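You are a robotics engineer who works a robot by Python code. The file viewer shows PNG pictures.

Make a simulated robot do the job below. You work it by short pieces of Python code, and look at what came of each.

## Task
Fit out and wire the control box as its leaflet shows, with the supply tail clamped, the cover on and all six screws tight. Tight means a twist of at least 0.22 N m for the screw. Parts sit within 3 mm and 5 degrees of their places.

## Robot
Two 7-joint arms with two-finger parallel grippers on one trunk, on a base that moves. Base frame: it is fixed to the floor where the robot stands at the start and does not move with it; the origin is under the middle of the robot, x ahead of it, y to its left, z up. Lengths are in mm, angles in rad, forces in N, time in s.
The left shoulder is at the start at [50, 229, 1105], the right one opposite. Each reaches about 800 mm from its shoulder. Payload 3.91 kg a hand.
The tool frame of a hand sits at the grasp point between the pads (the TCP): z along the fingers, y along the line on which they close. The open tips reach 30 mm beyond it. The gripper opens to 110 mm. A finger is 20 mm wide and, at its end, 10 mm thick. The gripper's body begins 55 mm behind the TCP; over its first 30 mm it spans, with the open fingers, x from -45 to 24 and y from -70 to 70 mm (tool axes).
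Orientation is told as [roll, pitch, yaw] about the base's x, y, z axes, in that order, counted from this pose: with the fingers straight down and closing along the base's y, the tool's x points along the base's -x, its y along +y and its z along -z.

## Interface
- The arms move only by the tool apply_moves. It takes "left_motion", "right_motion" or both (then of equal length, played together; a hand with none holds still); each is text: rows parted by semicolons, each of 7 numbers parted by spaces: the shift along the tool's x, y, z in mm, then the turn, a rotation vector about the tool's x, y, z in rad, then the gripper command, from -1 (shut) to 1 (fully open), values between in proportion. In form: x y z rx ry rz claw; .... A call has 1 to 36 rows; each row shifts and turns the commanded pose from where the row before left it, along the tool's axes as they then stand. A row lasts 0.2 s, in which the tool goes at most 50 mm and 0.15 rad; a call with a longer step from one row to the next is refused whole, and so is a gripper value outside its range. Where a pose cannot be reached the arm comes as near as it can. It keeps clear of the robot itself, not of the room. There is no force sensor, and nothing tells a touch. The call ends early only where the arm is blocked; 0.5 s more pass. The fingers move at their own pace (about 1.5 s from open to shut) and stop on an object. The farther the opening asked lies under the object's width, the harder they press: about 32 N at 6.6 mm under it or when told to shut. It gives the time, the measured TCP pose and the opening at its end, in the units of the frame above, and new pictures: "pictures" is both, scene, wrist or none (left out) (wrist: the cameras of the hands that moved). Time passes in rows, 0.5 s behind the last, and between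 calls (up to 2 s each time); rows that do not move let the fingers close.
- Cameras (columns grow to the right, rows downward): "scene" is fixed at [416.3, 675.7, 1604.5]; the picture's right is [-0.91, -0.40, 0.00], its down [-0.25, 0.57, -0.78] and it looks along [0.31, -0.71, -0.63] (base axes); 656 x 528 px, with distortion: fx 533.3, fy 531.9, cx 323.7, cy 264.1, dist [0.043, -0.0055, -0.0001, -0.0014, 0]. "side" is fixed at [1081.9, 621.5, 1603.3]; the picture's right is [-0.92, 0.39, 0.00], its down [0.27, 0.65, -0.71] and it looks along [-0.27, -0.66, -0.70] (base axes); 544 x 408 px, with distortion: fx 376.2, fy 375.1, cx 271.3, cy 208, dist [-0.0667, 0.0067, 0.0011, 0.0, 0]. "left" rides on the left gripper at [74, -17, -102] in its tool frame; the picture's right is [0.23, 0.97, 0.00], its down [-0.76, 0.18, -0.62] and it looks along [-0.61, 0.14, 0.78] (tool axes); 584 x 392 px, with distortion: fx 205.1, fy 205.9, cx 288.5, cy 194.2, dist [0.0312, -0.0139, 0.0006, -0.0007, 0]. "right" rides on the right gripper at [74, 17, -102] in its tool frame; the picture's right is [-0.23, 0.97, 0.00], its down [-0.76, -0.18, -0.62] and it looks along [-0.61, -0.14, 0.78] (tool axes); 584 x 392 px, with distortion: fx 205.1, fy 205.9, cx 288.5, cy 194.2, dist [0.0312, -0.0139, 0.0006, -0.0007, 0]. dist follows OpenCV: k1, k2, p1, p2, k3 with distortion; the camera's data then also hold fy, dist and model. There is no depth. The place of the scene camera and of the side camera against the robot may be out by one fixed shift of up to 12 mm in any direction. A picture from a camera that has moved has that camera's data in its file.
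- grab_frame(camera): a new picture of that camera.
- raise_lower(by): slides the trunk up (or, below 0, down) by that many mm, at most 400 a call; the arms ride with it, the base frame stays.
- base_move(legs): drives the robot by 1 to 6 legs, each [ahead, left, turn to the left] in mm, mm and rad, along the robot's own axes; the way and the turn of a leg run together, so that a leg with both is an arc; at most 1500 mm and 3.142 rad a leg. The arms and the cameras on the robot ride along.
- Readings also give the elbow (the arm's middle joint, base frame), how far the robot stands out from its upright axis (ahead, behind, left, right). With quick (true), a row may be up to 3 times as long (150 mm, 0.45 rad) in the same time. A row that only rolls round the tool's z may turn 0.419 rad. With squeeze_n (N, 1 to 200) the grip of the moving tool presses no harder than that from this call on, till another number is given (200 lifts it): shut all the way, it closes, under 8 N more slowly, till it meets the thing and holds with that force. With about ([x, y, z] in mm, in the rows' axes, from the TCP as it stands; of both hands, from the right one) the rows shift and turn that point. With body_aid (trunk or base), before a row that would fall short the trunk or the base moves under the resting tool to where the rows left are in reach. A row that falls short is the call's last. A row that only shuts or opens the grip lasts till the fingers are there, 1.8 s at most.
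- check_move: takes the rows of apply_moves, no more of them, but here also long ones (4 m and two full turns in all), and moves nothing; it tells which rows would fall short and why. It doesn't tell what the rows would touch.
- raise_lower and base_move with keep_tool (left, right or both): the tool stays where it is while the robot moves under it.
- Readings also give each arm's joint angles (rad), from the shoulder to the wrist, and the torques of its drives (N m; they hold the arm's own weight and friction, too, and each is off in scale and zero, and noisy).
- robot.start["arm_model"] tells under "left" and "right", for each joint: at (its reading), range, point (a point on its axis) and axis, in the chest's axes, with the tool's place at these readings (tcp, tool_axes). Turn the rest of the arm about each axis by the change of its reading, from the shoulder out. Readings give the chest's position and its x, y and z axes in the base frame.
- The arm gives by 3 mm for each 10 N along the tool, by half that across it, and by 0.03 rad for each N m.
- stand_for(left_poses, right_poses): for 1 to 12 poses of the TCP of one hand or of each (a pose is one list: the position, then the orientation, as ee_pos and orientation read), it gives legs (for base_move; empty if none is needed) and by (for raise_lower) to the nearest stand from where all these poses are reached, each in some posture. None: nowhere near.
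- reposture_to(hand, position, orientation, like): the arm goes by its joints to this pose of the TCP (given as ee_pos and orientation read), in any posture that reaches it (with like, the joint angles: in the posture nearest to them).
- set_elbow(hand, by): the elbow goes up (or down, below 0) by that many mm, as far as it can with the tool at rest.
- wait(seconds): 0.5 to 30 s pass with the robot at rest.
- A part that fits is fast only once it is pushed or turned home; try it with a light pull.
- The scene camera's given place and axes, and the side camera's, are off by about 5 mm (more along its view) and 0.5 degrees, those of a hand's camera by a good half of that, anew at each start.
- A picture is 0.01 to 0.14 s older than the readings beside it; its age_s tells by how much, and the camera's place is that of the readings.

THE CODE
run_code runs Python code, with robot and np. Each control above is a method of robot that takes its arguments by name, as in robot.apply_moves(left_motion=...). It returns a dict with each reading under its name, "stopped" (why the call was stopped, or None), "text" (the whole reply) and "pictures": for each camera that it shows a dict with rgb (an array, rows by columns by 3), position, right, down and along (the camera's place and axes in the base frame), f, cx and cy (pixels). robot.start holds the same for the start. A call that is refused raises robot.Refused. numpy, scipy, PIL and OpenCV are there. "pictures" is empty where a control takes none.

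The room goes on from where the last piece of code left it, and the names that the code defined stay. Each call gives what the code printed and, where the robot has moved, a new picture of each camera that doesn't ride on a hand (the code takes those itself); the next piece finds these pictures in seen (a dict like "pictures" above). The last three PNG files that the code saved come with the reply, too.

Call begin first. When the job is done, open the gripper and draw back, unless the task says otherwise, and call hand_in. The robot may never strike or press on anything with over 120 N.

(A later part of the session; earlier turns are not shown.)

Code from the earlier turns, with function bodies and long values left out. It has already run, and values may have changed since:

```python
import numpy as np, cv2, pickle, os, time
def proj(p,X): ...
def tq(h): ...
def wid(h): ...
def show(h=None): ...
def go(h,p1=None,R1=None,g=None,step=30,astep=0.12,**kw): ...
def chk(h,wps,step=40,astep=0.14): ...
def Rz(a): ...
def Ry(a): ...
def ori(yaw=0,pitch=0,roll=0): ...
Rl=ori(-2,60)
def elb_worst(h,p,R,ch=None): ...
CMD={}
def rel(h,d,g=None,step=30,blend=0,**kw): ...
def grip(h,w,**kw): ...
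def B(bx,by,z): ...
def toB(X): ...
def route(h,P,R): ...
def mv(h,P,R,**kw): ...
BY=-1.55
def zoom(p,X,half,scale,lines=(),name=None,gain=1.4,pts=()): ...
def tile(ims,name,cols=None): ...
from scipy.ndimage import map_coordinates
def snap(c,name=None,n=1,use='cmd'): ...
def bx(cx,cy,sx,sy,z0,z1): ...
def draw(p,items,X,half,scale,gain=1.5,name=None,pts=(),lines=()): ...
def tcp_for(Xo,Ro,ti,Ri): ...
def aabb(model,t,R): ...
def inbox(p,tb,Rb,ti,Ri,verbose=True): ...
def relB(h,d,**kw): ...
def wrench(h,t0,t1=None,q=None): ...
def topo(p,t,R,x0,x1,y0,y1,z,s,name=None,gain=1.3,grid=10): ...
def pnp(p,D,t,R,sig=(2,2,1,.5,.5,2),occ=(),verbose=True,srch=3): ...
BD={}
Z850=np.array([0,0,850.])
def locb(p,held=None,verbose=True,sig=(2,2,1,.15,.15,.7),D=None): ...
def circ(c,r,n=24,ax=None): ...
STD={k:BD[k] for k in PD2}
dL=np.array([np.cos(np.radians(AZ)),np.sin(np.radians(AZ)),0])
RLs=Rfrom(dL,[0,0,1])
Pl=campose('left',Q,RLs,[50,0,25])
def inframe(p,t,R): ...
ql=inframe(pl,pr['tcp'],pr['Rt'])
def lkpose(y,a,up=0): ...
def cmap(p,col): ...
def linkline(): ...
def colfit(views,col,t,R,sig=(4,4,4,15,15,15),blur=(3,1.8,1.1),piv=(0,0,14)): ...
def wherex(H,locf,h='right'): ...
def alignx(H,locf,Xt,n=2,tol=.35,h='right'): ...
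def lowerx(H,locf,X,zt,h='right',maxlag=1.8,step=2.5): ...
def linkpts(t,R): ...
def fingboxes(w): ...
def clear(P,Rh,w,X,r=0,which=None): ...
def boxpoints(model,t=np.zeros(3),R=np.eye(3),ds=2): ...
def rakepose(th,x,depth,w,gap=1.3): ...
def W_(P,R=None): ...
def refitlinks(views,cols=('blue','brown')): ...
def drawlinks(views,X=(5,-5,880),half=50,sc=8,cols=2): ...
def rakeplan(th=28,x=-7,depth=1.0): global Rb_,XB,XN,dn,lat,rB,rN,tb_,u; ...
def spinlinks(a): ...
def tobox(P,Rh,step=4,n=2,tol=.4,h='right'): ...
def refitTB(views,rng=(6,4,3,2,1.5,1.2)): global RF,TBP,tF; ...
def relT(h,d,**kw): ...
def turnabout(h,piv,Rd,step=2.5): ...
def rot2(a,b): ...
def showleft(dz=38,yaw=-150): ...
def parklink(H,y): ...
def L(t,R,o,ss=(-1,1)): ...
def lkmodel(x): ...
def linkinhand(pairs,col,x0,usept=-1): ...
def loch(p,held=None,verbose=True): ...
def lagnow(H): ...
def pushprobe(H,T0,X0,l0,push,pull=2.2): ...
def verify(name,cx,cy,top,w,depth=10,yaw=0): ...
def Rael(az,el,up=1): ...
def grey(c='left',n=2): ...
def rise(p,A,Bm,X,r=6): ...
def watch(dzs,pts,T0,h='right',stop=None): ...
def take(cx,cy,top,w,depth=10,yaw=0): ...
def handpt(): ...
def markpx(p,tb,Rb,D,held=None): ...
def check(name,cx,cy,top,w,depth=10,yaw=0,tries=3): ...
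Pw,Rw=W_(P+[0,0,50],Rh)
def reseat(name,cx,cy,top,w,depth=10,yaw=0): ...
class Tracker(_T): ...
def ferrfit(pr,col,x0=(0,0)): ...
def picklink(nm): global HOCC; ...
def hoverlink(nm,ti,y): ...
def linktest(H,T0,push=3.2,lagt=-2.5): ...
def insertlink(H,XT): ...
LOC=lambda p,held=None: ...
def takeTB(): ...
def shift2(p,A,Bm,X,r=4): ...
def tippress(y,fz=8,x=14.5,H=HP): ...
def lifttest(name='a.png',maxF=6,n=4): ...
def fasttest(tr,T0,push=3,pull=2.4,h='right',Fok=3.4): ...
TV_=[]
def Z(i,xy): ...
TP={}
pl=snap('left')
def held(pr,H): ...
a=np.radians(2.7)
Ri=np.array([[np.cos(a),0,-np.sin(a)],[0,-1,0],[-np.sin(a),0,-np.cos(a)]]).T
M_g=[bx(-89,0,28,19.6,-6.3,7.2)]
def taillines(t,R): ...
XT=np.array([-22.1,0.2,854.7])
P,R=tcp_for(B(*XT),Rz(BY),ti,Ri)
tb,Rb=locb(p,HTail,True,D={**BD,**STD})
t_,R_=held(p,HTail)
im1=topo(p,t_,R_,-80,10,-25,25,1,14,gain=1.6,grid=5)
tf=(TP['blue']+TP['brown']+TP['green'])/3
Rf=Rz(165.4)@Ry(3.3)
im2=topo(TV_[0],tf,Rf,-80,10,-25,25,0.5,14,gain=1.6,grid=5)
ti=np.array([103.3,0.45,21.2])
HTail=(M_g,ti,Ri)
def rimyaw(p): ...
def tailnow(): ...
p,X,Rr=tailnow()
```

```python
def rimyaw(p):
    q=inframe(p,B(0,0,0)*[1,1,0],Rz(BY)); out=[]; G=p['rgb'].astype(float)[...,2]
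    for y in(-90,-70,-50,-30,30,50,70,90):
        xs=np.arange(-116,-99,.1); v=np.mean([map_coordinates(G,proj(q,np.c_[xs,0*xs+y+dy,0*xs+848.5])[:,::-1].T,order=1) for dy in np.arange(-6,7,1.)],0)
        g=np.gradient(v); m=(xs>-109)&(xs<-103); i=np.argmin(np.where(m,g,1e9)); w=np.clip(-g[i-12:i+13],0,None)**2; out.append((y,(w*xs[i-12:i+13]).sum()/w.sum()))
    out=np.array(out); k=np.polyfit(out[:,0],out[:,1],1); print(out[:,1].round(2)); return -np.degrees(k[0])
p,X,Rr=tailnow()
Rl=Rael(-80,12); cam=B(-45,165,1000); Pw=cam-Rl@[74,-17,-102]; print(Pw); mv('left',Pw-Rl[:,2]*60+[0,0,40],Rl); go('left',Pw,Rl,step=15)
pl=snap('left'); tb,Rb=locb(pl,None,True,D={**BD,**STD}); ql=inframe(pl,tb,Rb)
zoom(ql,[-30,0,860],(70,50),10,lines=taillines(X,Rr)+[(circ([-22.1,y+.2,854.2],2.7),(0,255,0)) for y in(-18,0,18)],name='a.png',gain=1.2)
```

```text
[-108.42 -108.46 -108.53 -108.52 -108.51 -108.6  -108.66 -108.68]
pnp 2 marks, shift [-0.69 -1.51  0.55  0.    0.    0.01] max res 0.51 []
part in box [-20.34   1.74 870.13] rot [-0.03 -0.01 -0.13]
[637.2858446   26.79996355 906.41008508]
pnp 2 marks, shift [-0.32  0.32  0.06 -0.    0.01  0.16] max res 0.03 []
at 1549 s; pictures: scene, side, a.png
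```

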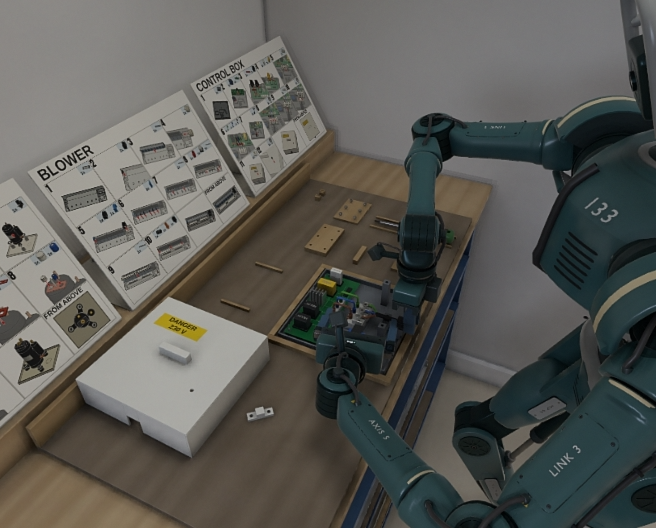

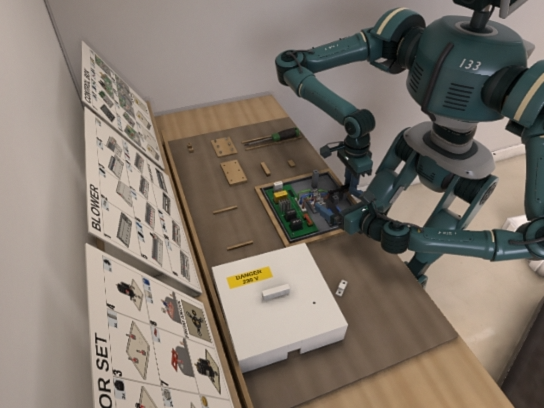

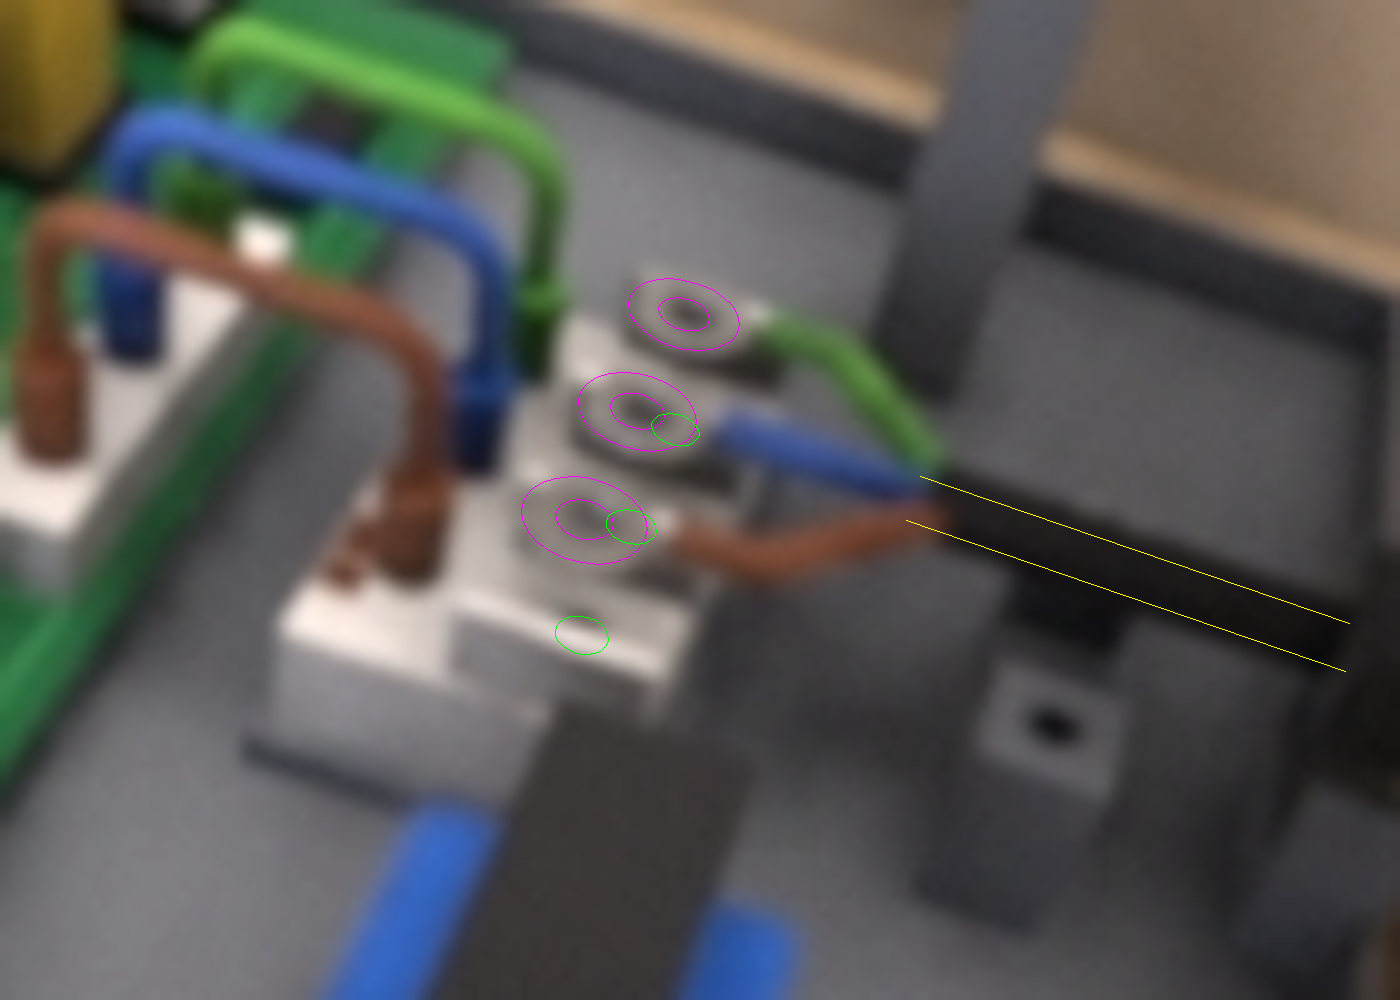

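```python
for i in range(3):
    d=XT-X; d[2]=867.5-X[2]
    if np.abs(d[:2]).max()<.25: break
    relB('right',d*(1 if i==0 else .8),step=3); p,X,Rr=tailnow()
T0=tq('right')
for i in range(4):
    rel('right',[0,0,-2.5],step=2.5); p,X,Rr=tailnow(); F,M=wrench('right',T0); print('F',F.round(1),M.round(2))
    if F[2]<-4: break
pl=snap('left'); ql=inframe(pl,tb,Rb)
im1=zoom(ql,[-50,0,860],(80,50),8,lines=taillines(X,Rr)+[(circ([-22.1,y+.2,854.2],2.7),(0,255,0)) for y in(-18,0,18)],gain=1.3)
im2=topo(p,*p['box'],-125,-25,-35,35,862,8,gain=1.7,grid=5)
im1.save('a.png'); im2.save('b.png')
```

```text
[-108.3  -108.4  -108.42 -108.44 -108.5  -108.57 -108.62 -108.61]
pnp 2 marks, shift [-0.6  -1.42  0.8   0.    0.    0.  ] max res 0.65 []
part in box [-22.4    0.29 867.34] rot [-0.03 -0.01 -0.14]
[-108.94 -109.   -109.04 -109.08 -109.09 -109.19 -109.21 -109.24]
pnp 2 marks, shift [-0.98 -1.2   0.82  0.    0.    0.  ] max res 0.78 []
part in box [-21.93   0.09 867.38] rot [-0.03 -0.01 -0.14]
[-109.16 -109.17 -109.19 -109.22 -109.23 -109.3  -109.35 -109.36]
pnp 2 marks, shift [-1.22 -1.53  0.81  0.    0.    0.  ] max res 0.61 []
part in box [-21.65   0.39 864.79] rot [-0.03 -0.01 -0.12]
F [ 0.1 -0.8 -1.7] [ 0.22 -0.11 -0.01]
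[-108.12 -108.11 -108.18 -108.2  -108.14 -108.25 -108.27 -108.3 ]
pnp 2 marks, shift [-0.16 -1.1   0.79  0.    0.    0.01] max res 0.5 []
part in box [-22.61  -0.06 862.19] rot [-0.03 -0.01 -0.1 ]
F [-0.2 -2.6 -0.8] [ 0.55 -0.13 -0.05]
[-108.49 -108.54 -108.52 -108.59 -108.61 -108.69 -108.75 -108.74]
pnp 2 marks, shift [-0.56 -0.99  0.74  0.    0.    0.01] max res 0.42 []
part in box [-22.35  -0.32 859.94] rot [-0.03 -0.01 -0.13]
F [-0.4  0.2 -1.9] [ 0.04 -0.19 -0.01]
[-108.25 -108.29 -108.3  -108.24 -108.28 -108.43 -108.45 -108.45]
pnp 2 marks, shift [-0.22 -0.94  0.57  0.    0.    0.01] max res 0.54 []
part in box [-22.5   -0.26 857.32] rot [-0.03  0.02 -0.12]
F [-0.5  0.3 -1.6] [ 0.01 -0.26 -0.01]
at 1552 s; pictures: scene, side, a.png, b.png
```

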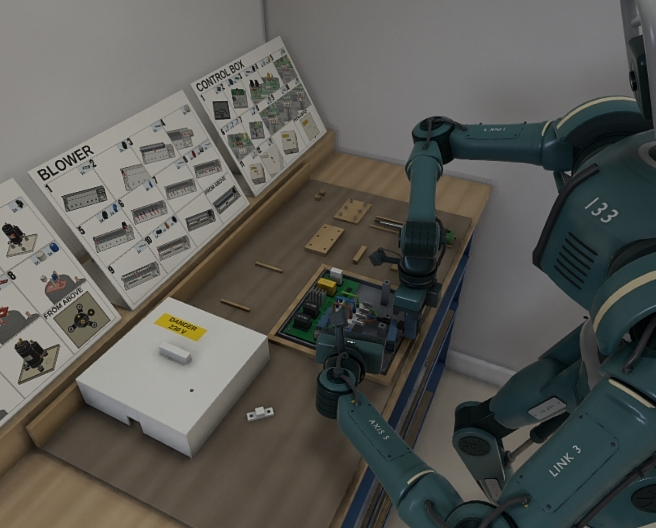

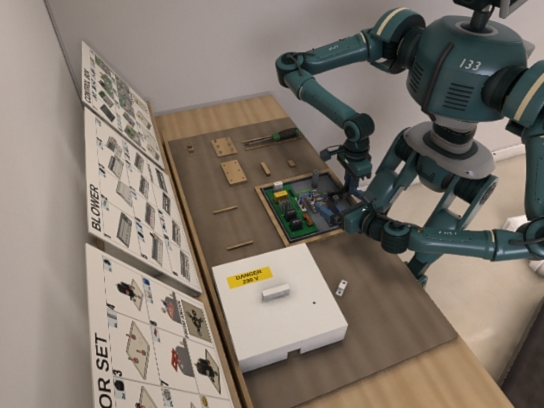

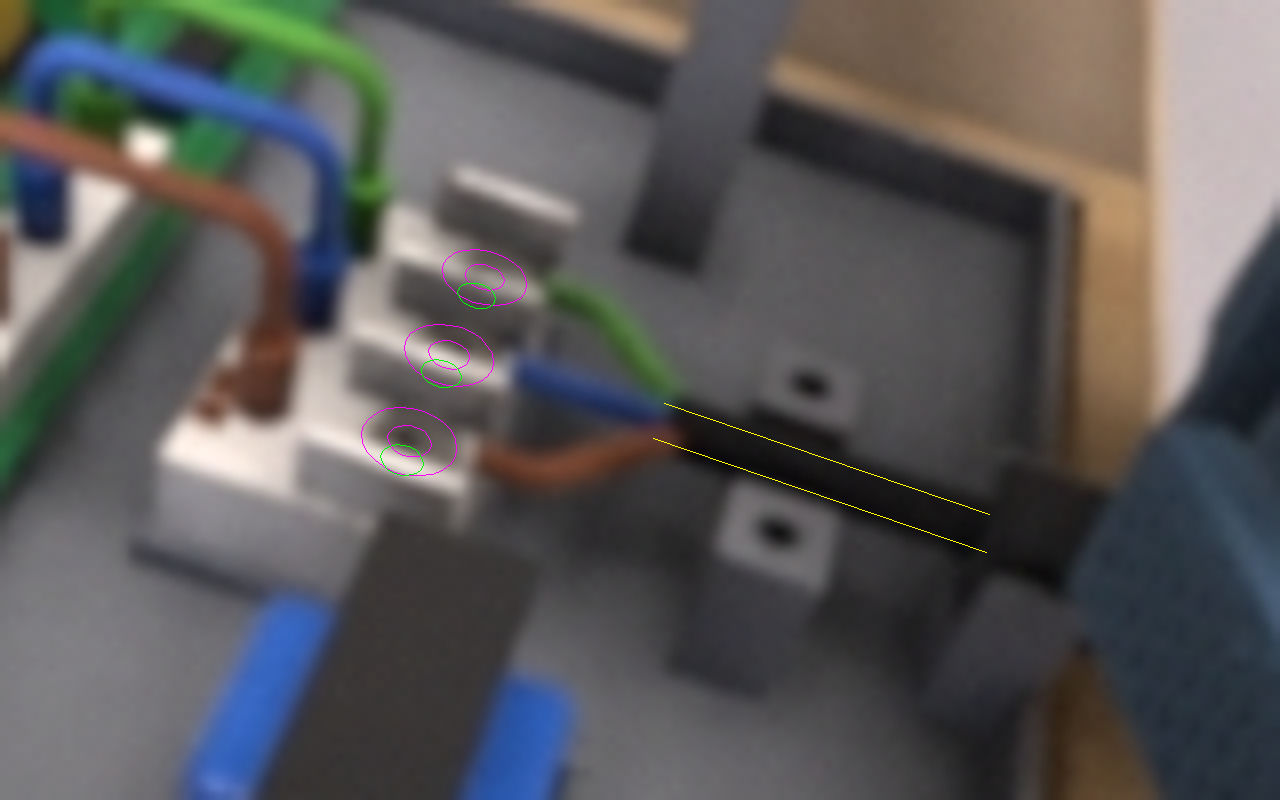

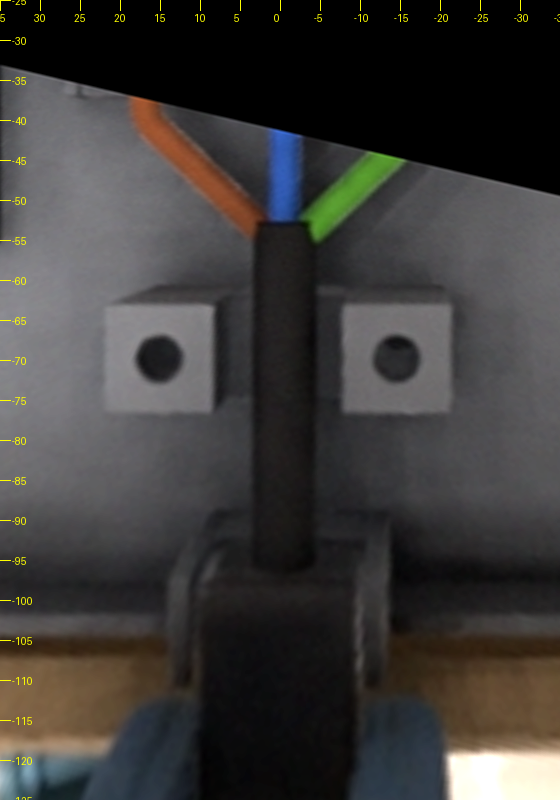

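```python
import io,contextlib
def quiet(f,*a,**k):
    with contextlib.redirect_stdout(io.StringIO()): return f(*a,**k)
for i in range(2):
    d=XT+[0,.1,0]-X; d[2]=0
    if np.abs(d[:2]).max()<.2: break
    relB('right',d,step=3); p,X,Rr=quiet(tailnow); print(X.round(2))
T0=tq('right')
for i in range(8):
    rel('right',[0,0,-1.2],step=2.5); p,X,Rr=quiet(tailnow); F,M=wrench('right',T0); print(X.round(2),'lag %.1f'%(p['meas'][0]-p['cmd'][0])[2],'F',F.round(1),M.round(2))
    if F[2]<-8.5: break
pl=snap('left'); ql=inframe(pl,tb,Rb)
im1=zoom(ql,[-50,0,860],(80,50),8,lines=[],gain=1.3)
im2=topo(p,*p['box'],-125,-25,-35,35,858,8,gain=1.7,grid=5)
im1.save('a.png'); im2.save('b.png')
```

```text
[-21.83   0.14 857.33]
[-21.8    0.67 857.53]
[-22.38   0.61 856.5 ] lag 0.2 F [ 0.   0.1 -0.6] [ 0.11 -0.11  0.05]
[-22.83   0.61 855.14] lag -0.6 F [-0.6 -0.3 -1.6] [ 0.28 -0.2   0.01]
[-22.91   0.65 854.59] lag 0.4 F [ 0.4 -4.2 -2.6] [ 0.79 -0.04  0.09]
[-22.93   0.78 853.91] lag 1.4 F [-0.7  0.5 -7.5] [ 0.15 -0.18  0.01]
[-23.05   0.85 853.26] lag 2.5 F [  1.9  -2.7 -11.9] [ 0.92 -0.3   0.13]
at 1556 s; pictures: scene, side, a.png, b.png
```

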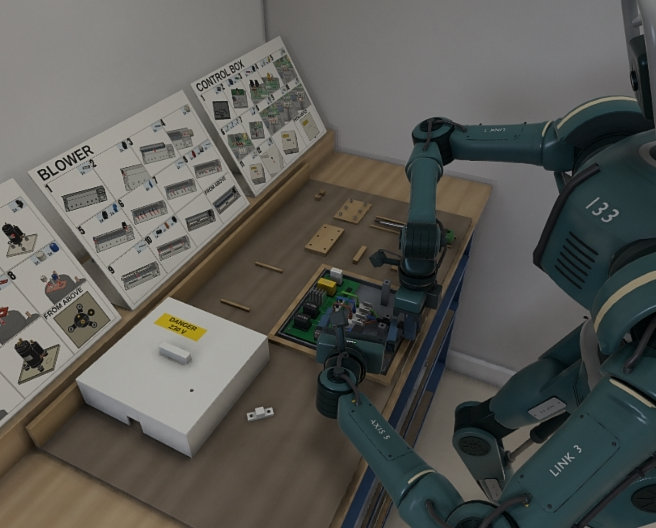

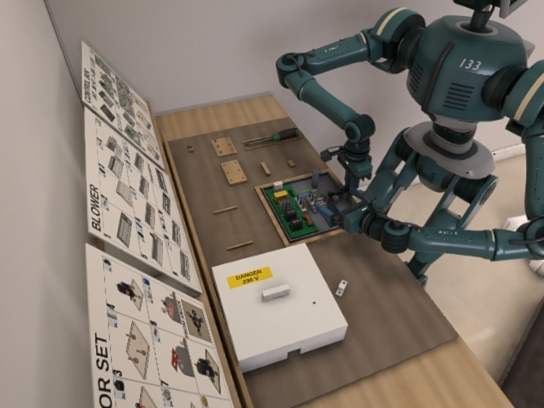

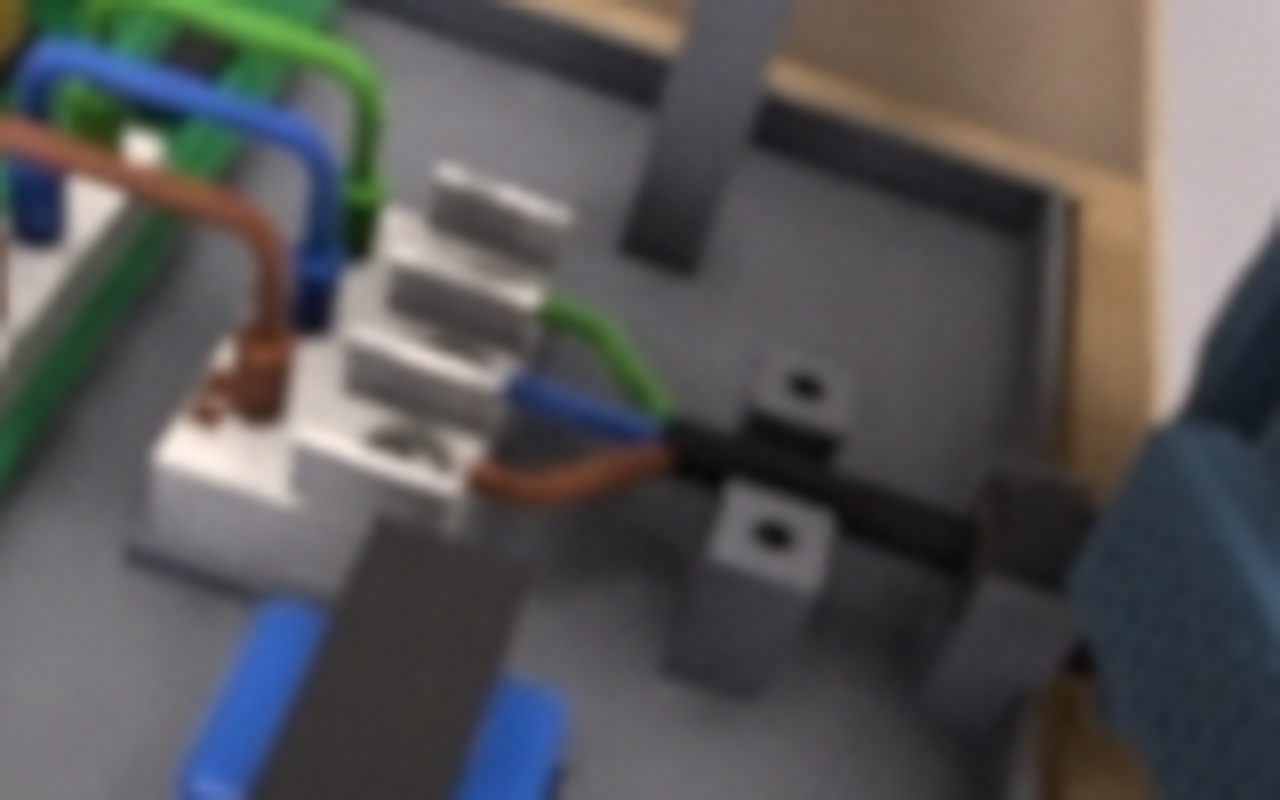

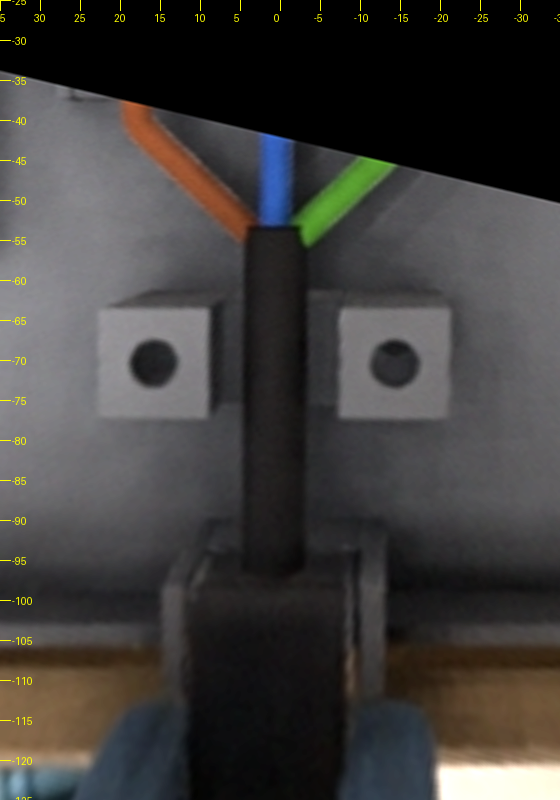

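```python
rel('right',[0,0,2.6],step=2.5); grip('right',30); rel('right',[0,0,50],step=10)
go('left',Pw-Rl[:,2]*60+[0,0,60],Rl,step=20)
Rv=ori(-181.55)
def camat(X,R,h='right'): return X-R@np.array([74,17 if h=='right' else -17,-102])
Rv=Rz(BY)@Ry(-20)@ori(-180); print(Rv.round(2))
Pv=camat(B(-25,0,975),Rv); print(toB(Pv))
```

```text
[[ 0.94 -0.03  0.34]
 [-0.03 -1.   -0.01]
 [ 0.34  0.   -0.94]]
[-59.65119932  17.         853.84186207]
at 1560 s; pictures: scene, side
```

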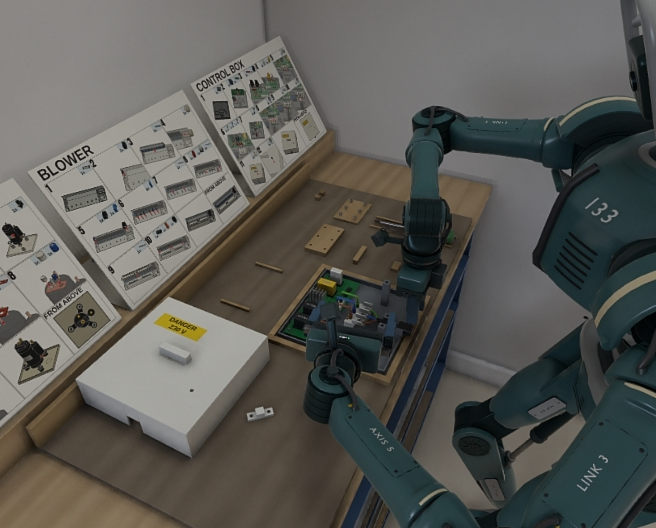

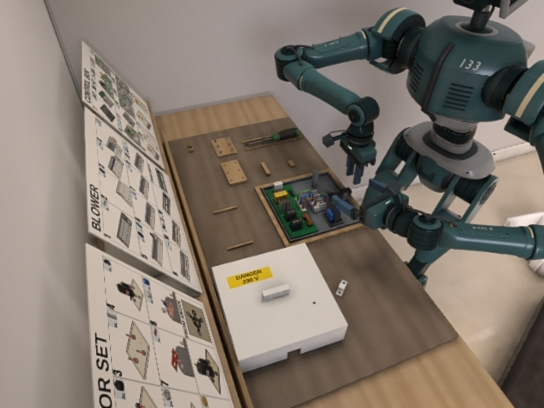

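```python
Rv=Rz(BY)@Ry(-6)@ori(-180); Pv=camat(B(-20,0,1008),Rv); print(toB(Pv))
go('right',Pv,Rv,step=10); p=snap('right'); tb,Rb=locb(p,None,True,D={**BD,**STD})
topo(p,tb,Rb,-80,0,-40,40,854.8,14,gain=1.2,grid=5,name='a.png')
```

```text
[-82.932717    17.         898.82366039]
pnp 6 marks, shift [-1.19 -1.29  1.04 -0.    0.04  0.04] max res 0.49 []
at 1561 s; pictures: scene, side, a.png
```

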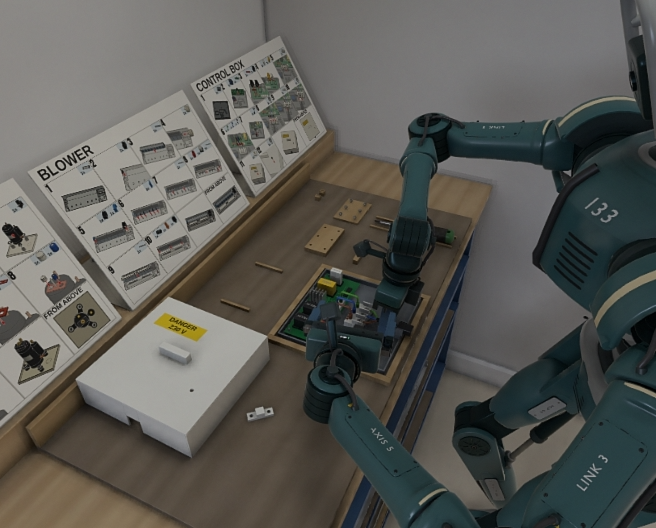

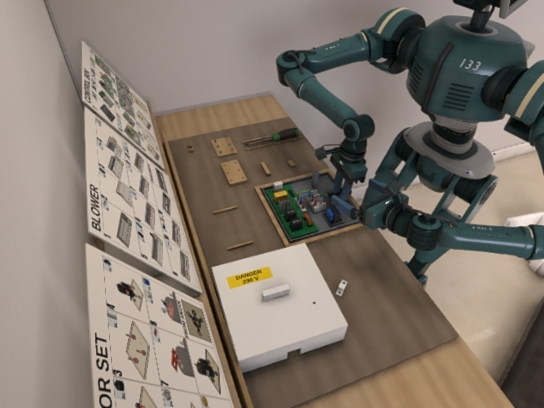

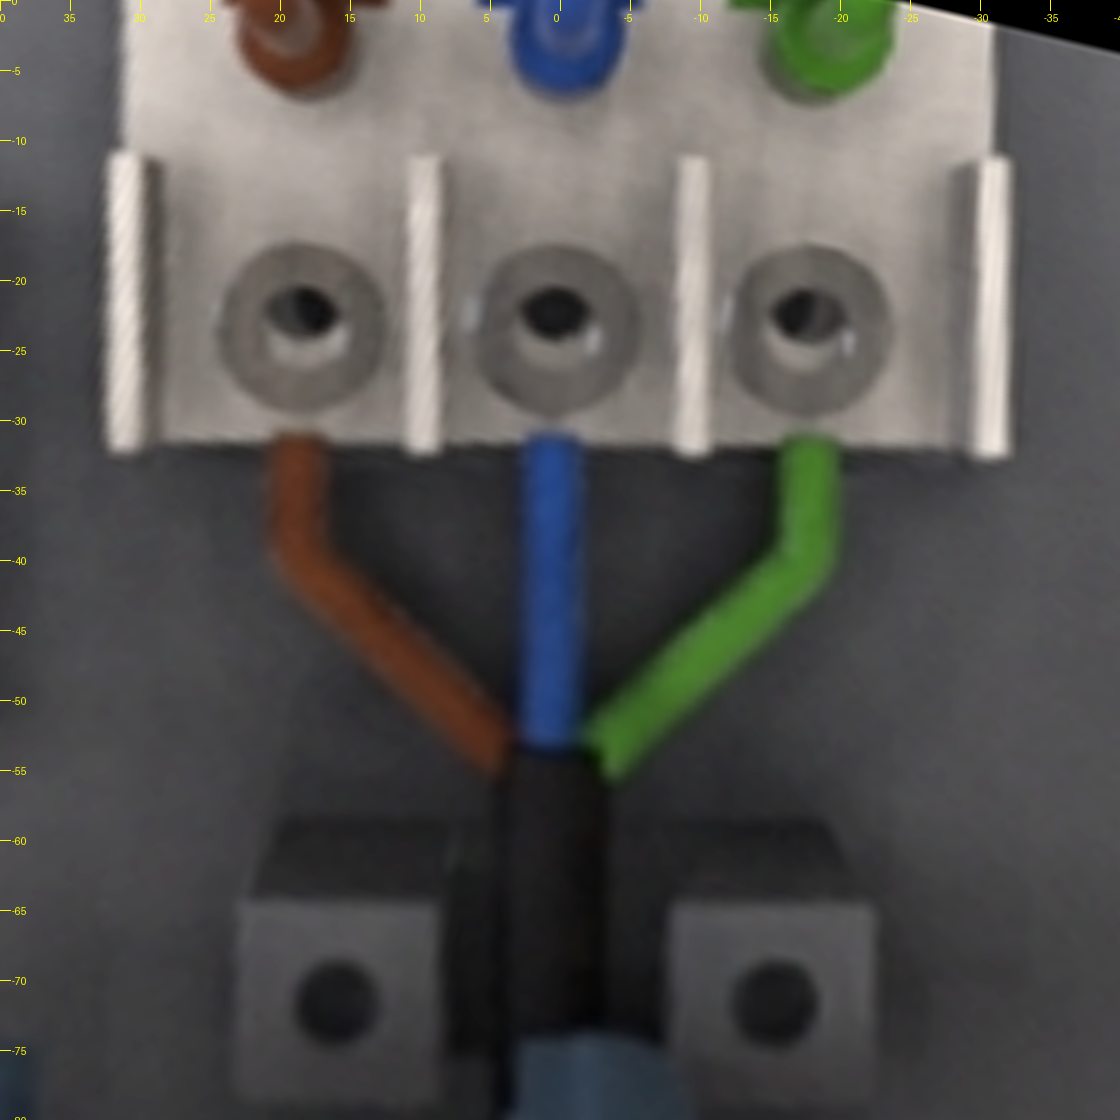

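```python
def tail_regrip(Xnow):
    P,R=tcp_for(B(*Xnow),Rz(BY),ti,Ri); go('right',P+[0,0,35],R,step=10); go('right',P+[0,0,18],R,step=6)
    p,X,_=quiet(tailnow); relB('right',np.array(Xnow)+[0,0,8]-X,step=3); p,X,_=quiet(tailnow); relB('right',np.array(Xnow)-X,step=3)
    for i in range(2):
        p,X,_=quiet(tailnow); d=np.array(Xnow)-X; print(X.round(2))
        if abs(d[1])<.25 and np.abs(d).max()<.6: break
        relB('right',d*.8,step=3)
    return p
def forkx(p):
    q=inframe(p,*p['box']); M=cmap(p,'blue'); xs=np.arange(-60,-46,.05)
    v=np.mean([map_coordinates(M,proj(q,np.c_[xs,0*xs+y,0*xs+859])[:,::-1].T,order=1) for y in(-.5,0,.5,1)],0); g=np.gradient(v); i=np.argmax(g); w=np.clip(g[i-30:i+31],0,None)**2; fx=(w*xs[i-30:i+31]).sum()/w.sum()
    ys=np.arange(-5,5,.05); v=np.mean([map_coordinates(M,proj(q,np.c_[0*ys+x,ys,0*ys+856])[:,::-1].T,order=1) for x in np.arange(-50,-45,.5)],0); w=np.clip(v-.5*v.max(),0,None)
    return np.array([fx,(w*ys).sum()/w.sum()])
p=tail_regrip([-23.5,0.45,854.9]); f0=forkx(p); print('fork',f0.round(2))
grip('right',0,squeeze_n=15); robot.wait(seconds=.5); p,X,_=quiet(tailnow); print(X.round(2),forkx(p).round(2),wid('right')); T0=tq('right')
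for dz in(1,1):
    rel('right',[0,0,dz],step=2); p,X,_=quiet(tailnow); print(X.round(2),forkx(p).round(2),wrench('right',T0)[0].round(1))
```

```text
[-23.44   0.97 854.68]
[-23.31   0.75 854.65]
fork [-53.06   0.8 ]
[-23.96   0.39 854.95] [-53.15   1.01] 19.3
[-24.02   0.38 855.54] [-53.18   1.06] [ 0.6 -3.5  2.4]
[-24.04   0.37 856.39] [-53.25   1.13] [ 0.5 -3.3  2.3]
at 1569 s; pictures: scene, side
```

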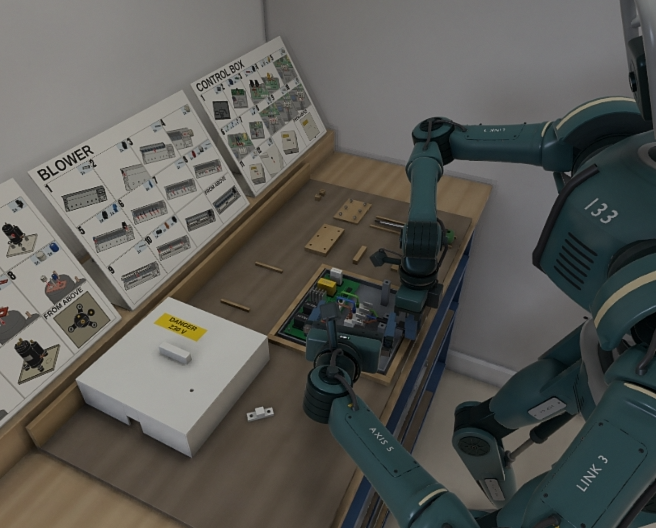

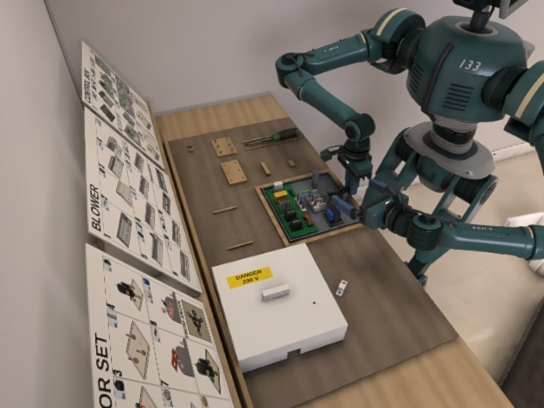

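```python
ft=f0+[1.8,-.1]
for i in range(3):
    d=ft-forkx(p)
    if np.abs(d).max()<.15: break
    relB('right',np.r_[d*(1 if i==0 else .8),0],step=2); p,X,_=quiet(tailnow); print(X.round(2),forkx(p).round(2))
T0=tq('right')
for i in range(4):
    rel('right',[0,0,-.8],step=2); p,X,_=quiet(tailnow); F=wrench('right',T0)[0]; print(X.round(2),forkx(p).round(2),F.round(1))
    if X[2]<854.9: break
```

```text
[-22.81  -0.13 856.74] [-52.04   0.64]
[-22.09  -0.15 856.58] [-51.29   0.58]
[-21.41  -0.19 856.32] [-50.62   0.45] [-1.  -0.3 -0.9]
[-21.33  -0.14 855.56] [-50.51   0.42] [-1.5  2.4 -2.3]
[-21.28  -0.2  854.69] [-50.42   0.26] [-2.1  2.  -2. ]
at 1571 s; pictures: scene, side
```

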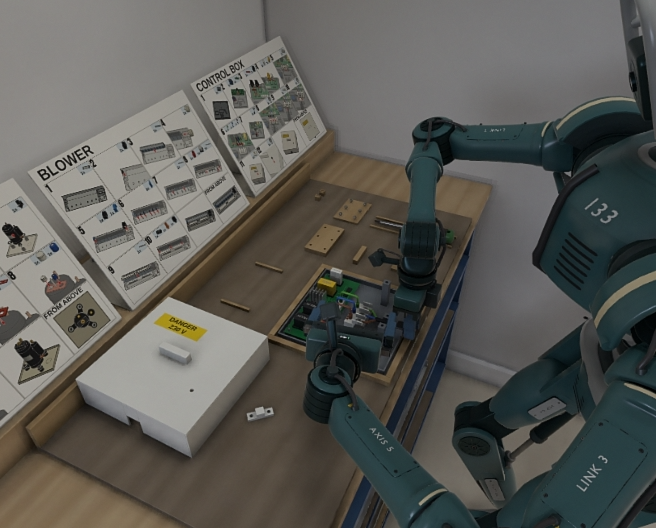

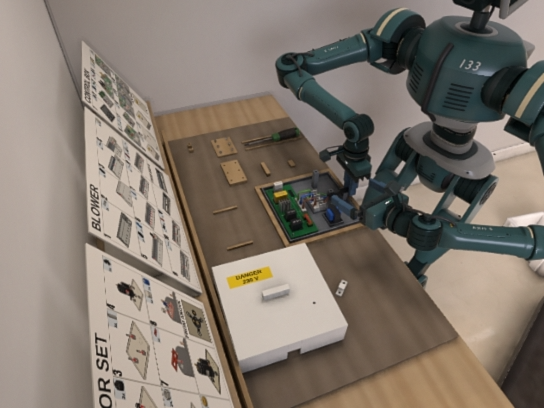

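```python
for i in range(4):
    d=ft-forkx(p)
    if np.abs(d).max()<.2: break
    relB('right',np.r_[d*.9,0],step=2); p,X,_=quiet(tailnow); print(X.round(2),forkx(p).round(2))
grip('right',30,squeeze_n=200); p,X,_=quiet(tailnow); print('released',forkx(p).round(2)); rel('right',[0,0,35],step=8)
go('right',Pv,Rv,step=10); p=snap('right'); tb,Rb=locb(p,None,True,D={**BD,**STD})
topo(p,tb,Rb,-60,0,-40,40,854.8,14,gain=1.2,grid=5,name='a.png')
```

```text
[-21.29  -0.2  854.62] [-50.46   0.26]
[-22.16  -0.03 854.69] [-51.31   0.49]
[-22.74   0.11 854.69] [-51.91   0.65]
[-22.35   0.13 854.53] [-51.49   0.63]
released [-51.02   0.78]
pnp 6 marks, shift [-0.41 -1.41  1.55 -0.    0.03 -0.04] max res 0.99 ['s2']
at 1576 s; pictures: scene, side, a.png
```

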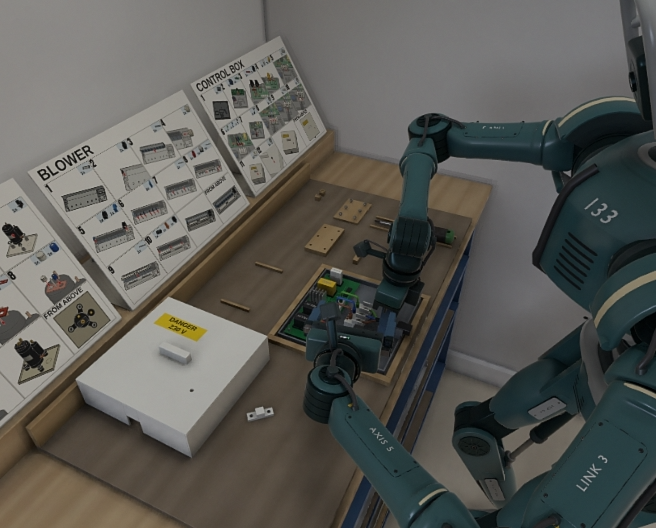

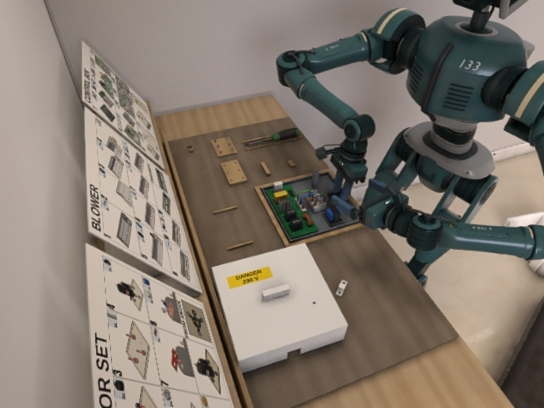

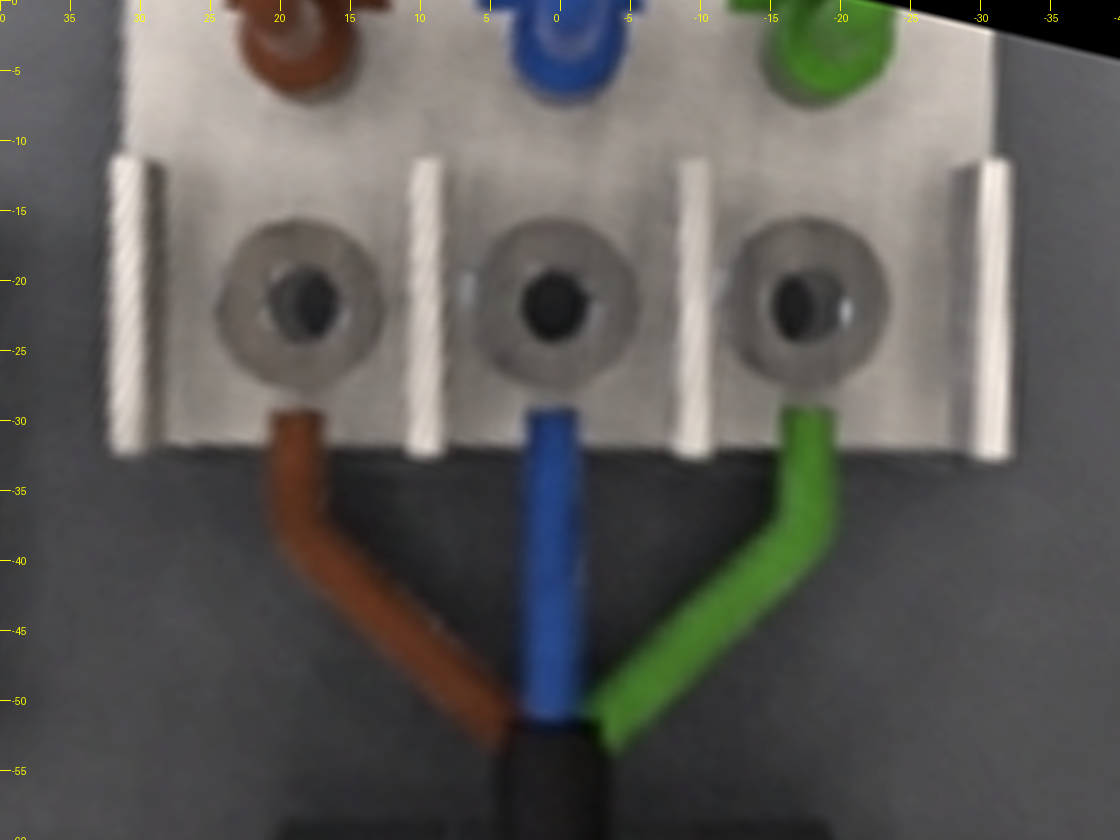

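```python
grip('right',0); Rh=Rz(BY)@ori(-180)
go('right',B(-49,0.5,900),Rh,step=10); q=tobox(np.array([-49,.6,893.]),Rh)
T0=tq('right')
for i in range(7):
    rel('right',[0,0,-2.5 if i==0 else -1.2],step=2); pp=snap('right'); F=wrench('right',T0)[0]; lag=(pp['meas'][0]-pp['cmd'][0])[2]; print('%.1f lag %.1f'%(pp['cmd'][0][2]-29,lag),F.round(1))
    if F[2]<-9: break
rel('right',[0,0,14],step=4)
go('right',Pv,Rv,step=10); grip('right',30); p=snap('right'); tb,Rb=locb(p,None,True,D={**BD,**STD})
topo(p,tb,Rb,-60,0,-40,40,854.8,14,gain=1.2,grid=5,name='a.png')
```

```text
left over [ 0.09 -0.23  0.21]
861.4 lag 1.5 [ 0.5  0.3 -1. ]
860.2 lag 1.1 [ 0.5  0.4 -0.3]
859.0 lag 2.1 [ 0.6  0.9 -6.6]
857.8 lag 3.3 [ 0.6  1.9 -9.8]
pnp 6 marks, shift [-1.01 -0.64 -0.2   0.01 -0.04  0.  ] max res 1.03 ['s2']
at 1584 s; pictures: scene, side, a.png
```

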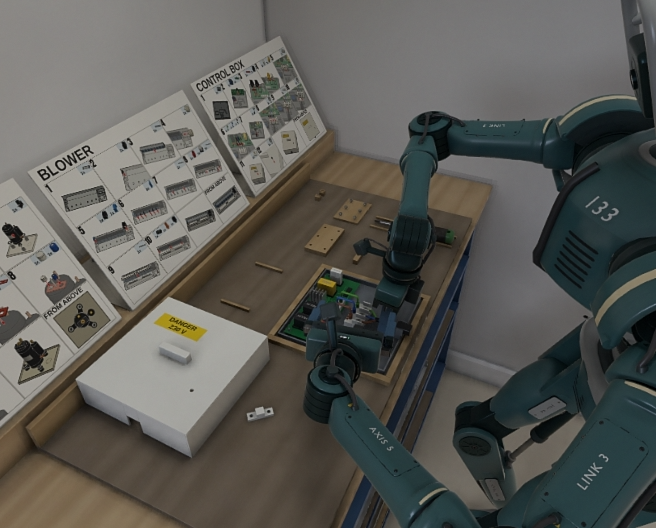

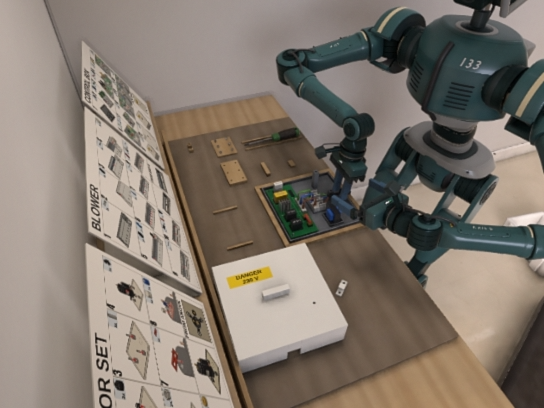

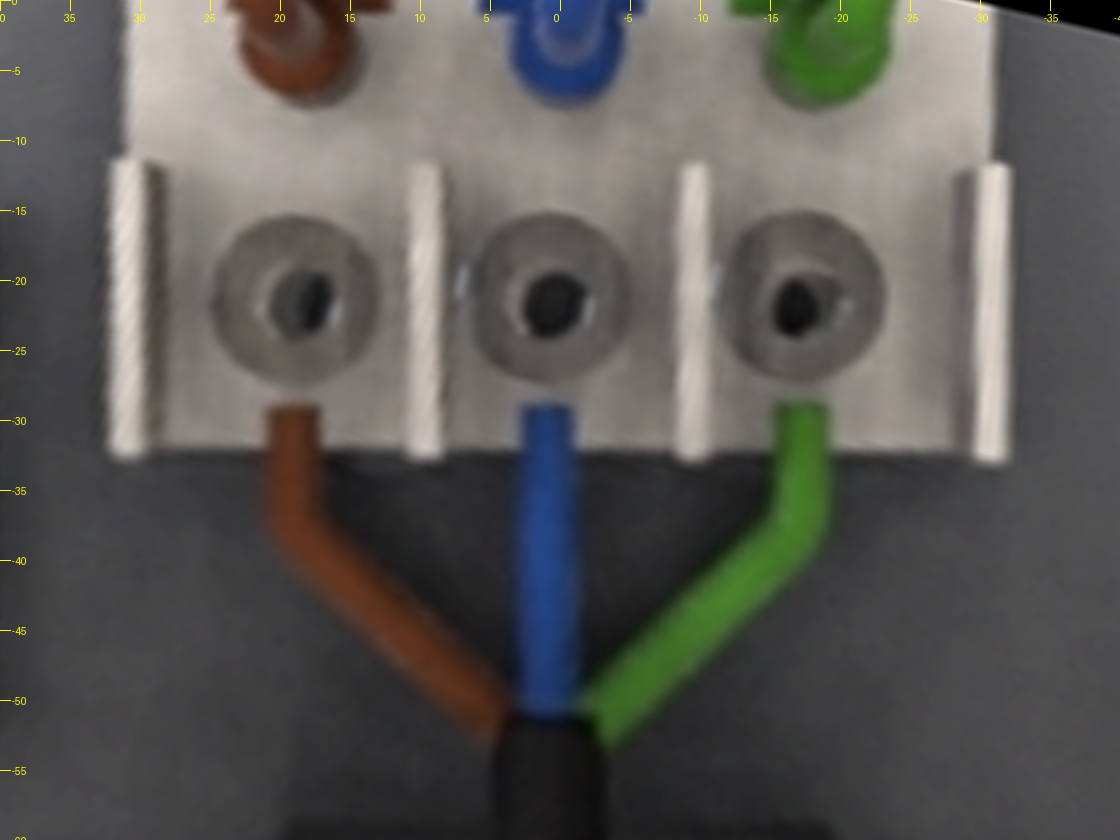

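```python
go('right',CMD['right'][0]+[0,0,70],step=15); grip('right',60)
go('left',CMD['left'][0]+[-20,40,60],step=25)
SV=[]
for yaw,P in((-180,[790,-426,905]),(-90,[825,-445,905]),(0,[850,-426,905])):
    print(yaw,chk('right',route('right',P,ori(yaw))),elb_worst('right',P,ori(yaw)))
mv('right',[790,-426,960],ori(-180)); go('right',[795,-426,900],step=15); SV.append(snap('right')); show('right')
mv('right',[825,-400,900],ori(-90)); SV.append(snap('right'))
tile([zoom(p,[825,-426,848],(95,85),5) for p in SV],'a.png',2)
```

```text
-180 every row is in reach (497, -527)
-90 every row is in reach (536, -506)
0 every row is in reach (554, -481)
right [795.5, -426.7, 900.1] [-0.002, -0.003, 3.139] w 60.0 q [1.36, 1.17, -1.58, 1.35, -1.6, 1.35, 0.41] elb [519.9, -522.9, 1155.0]
at 1596 s; pictures: scene, side, a.png
```

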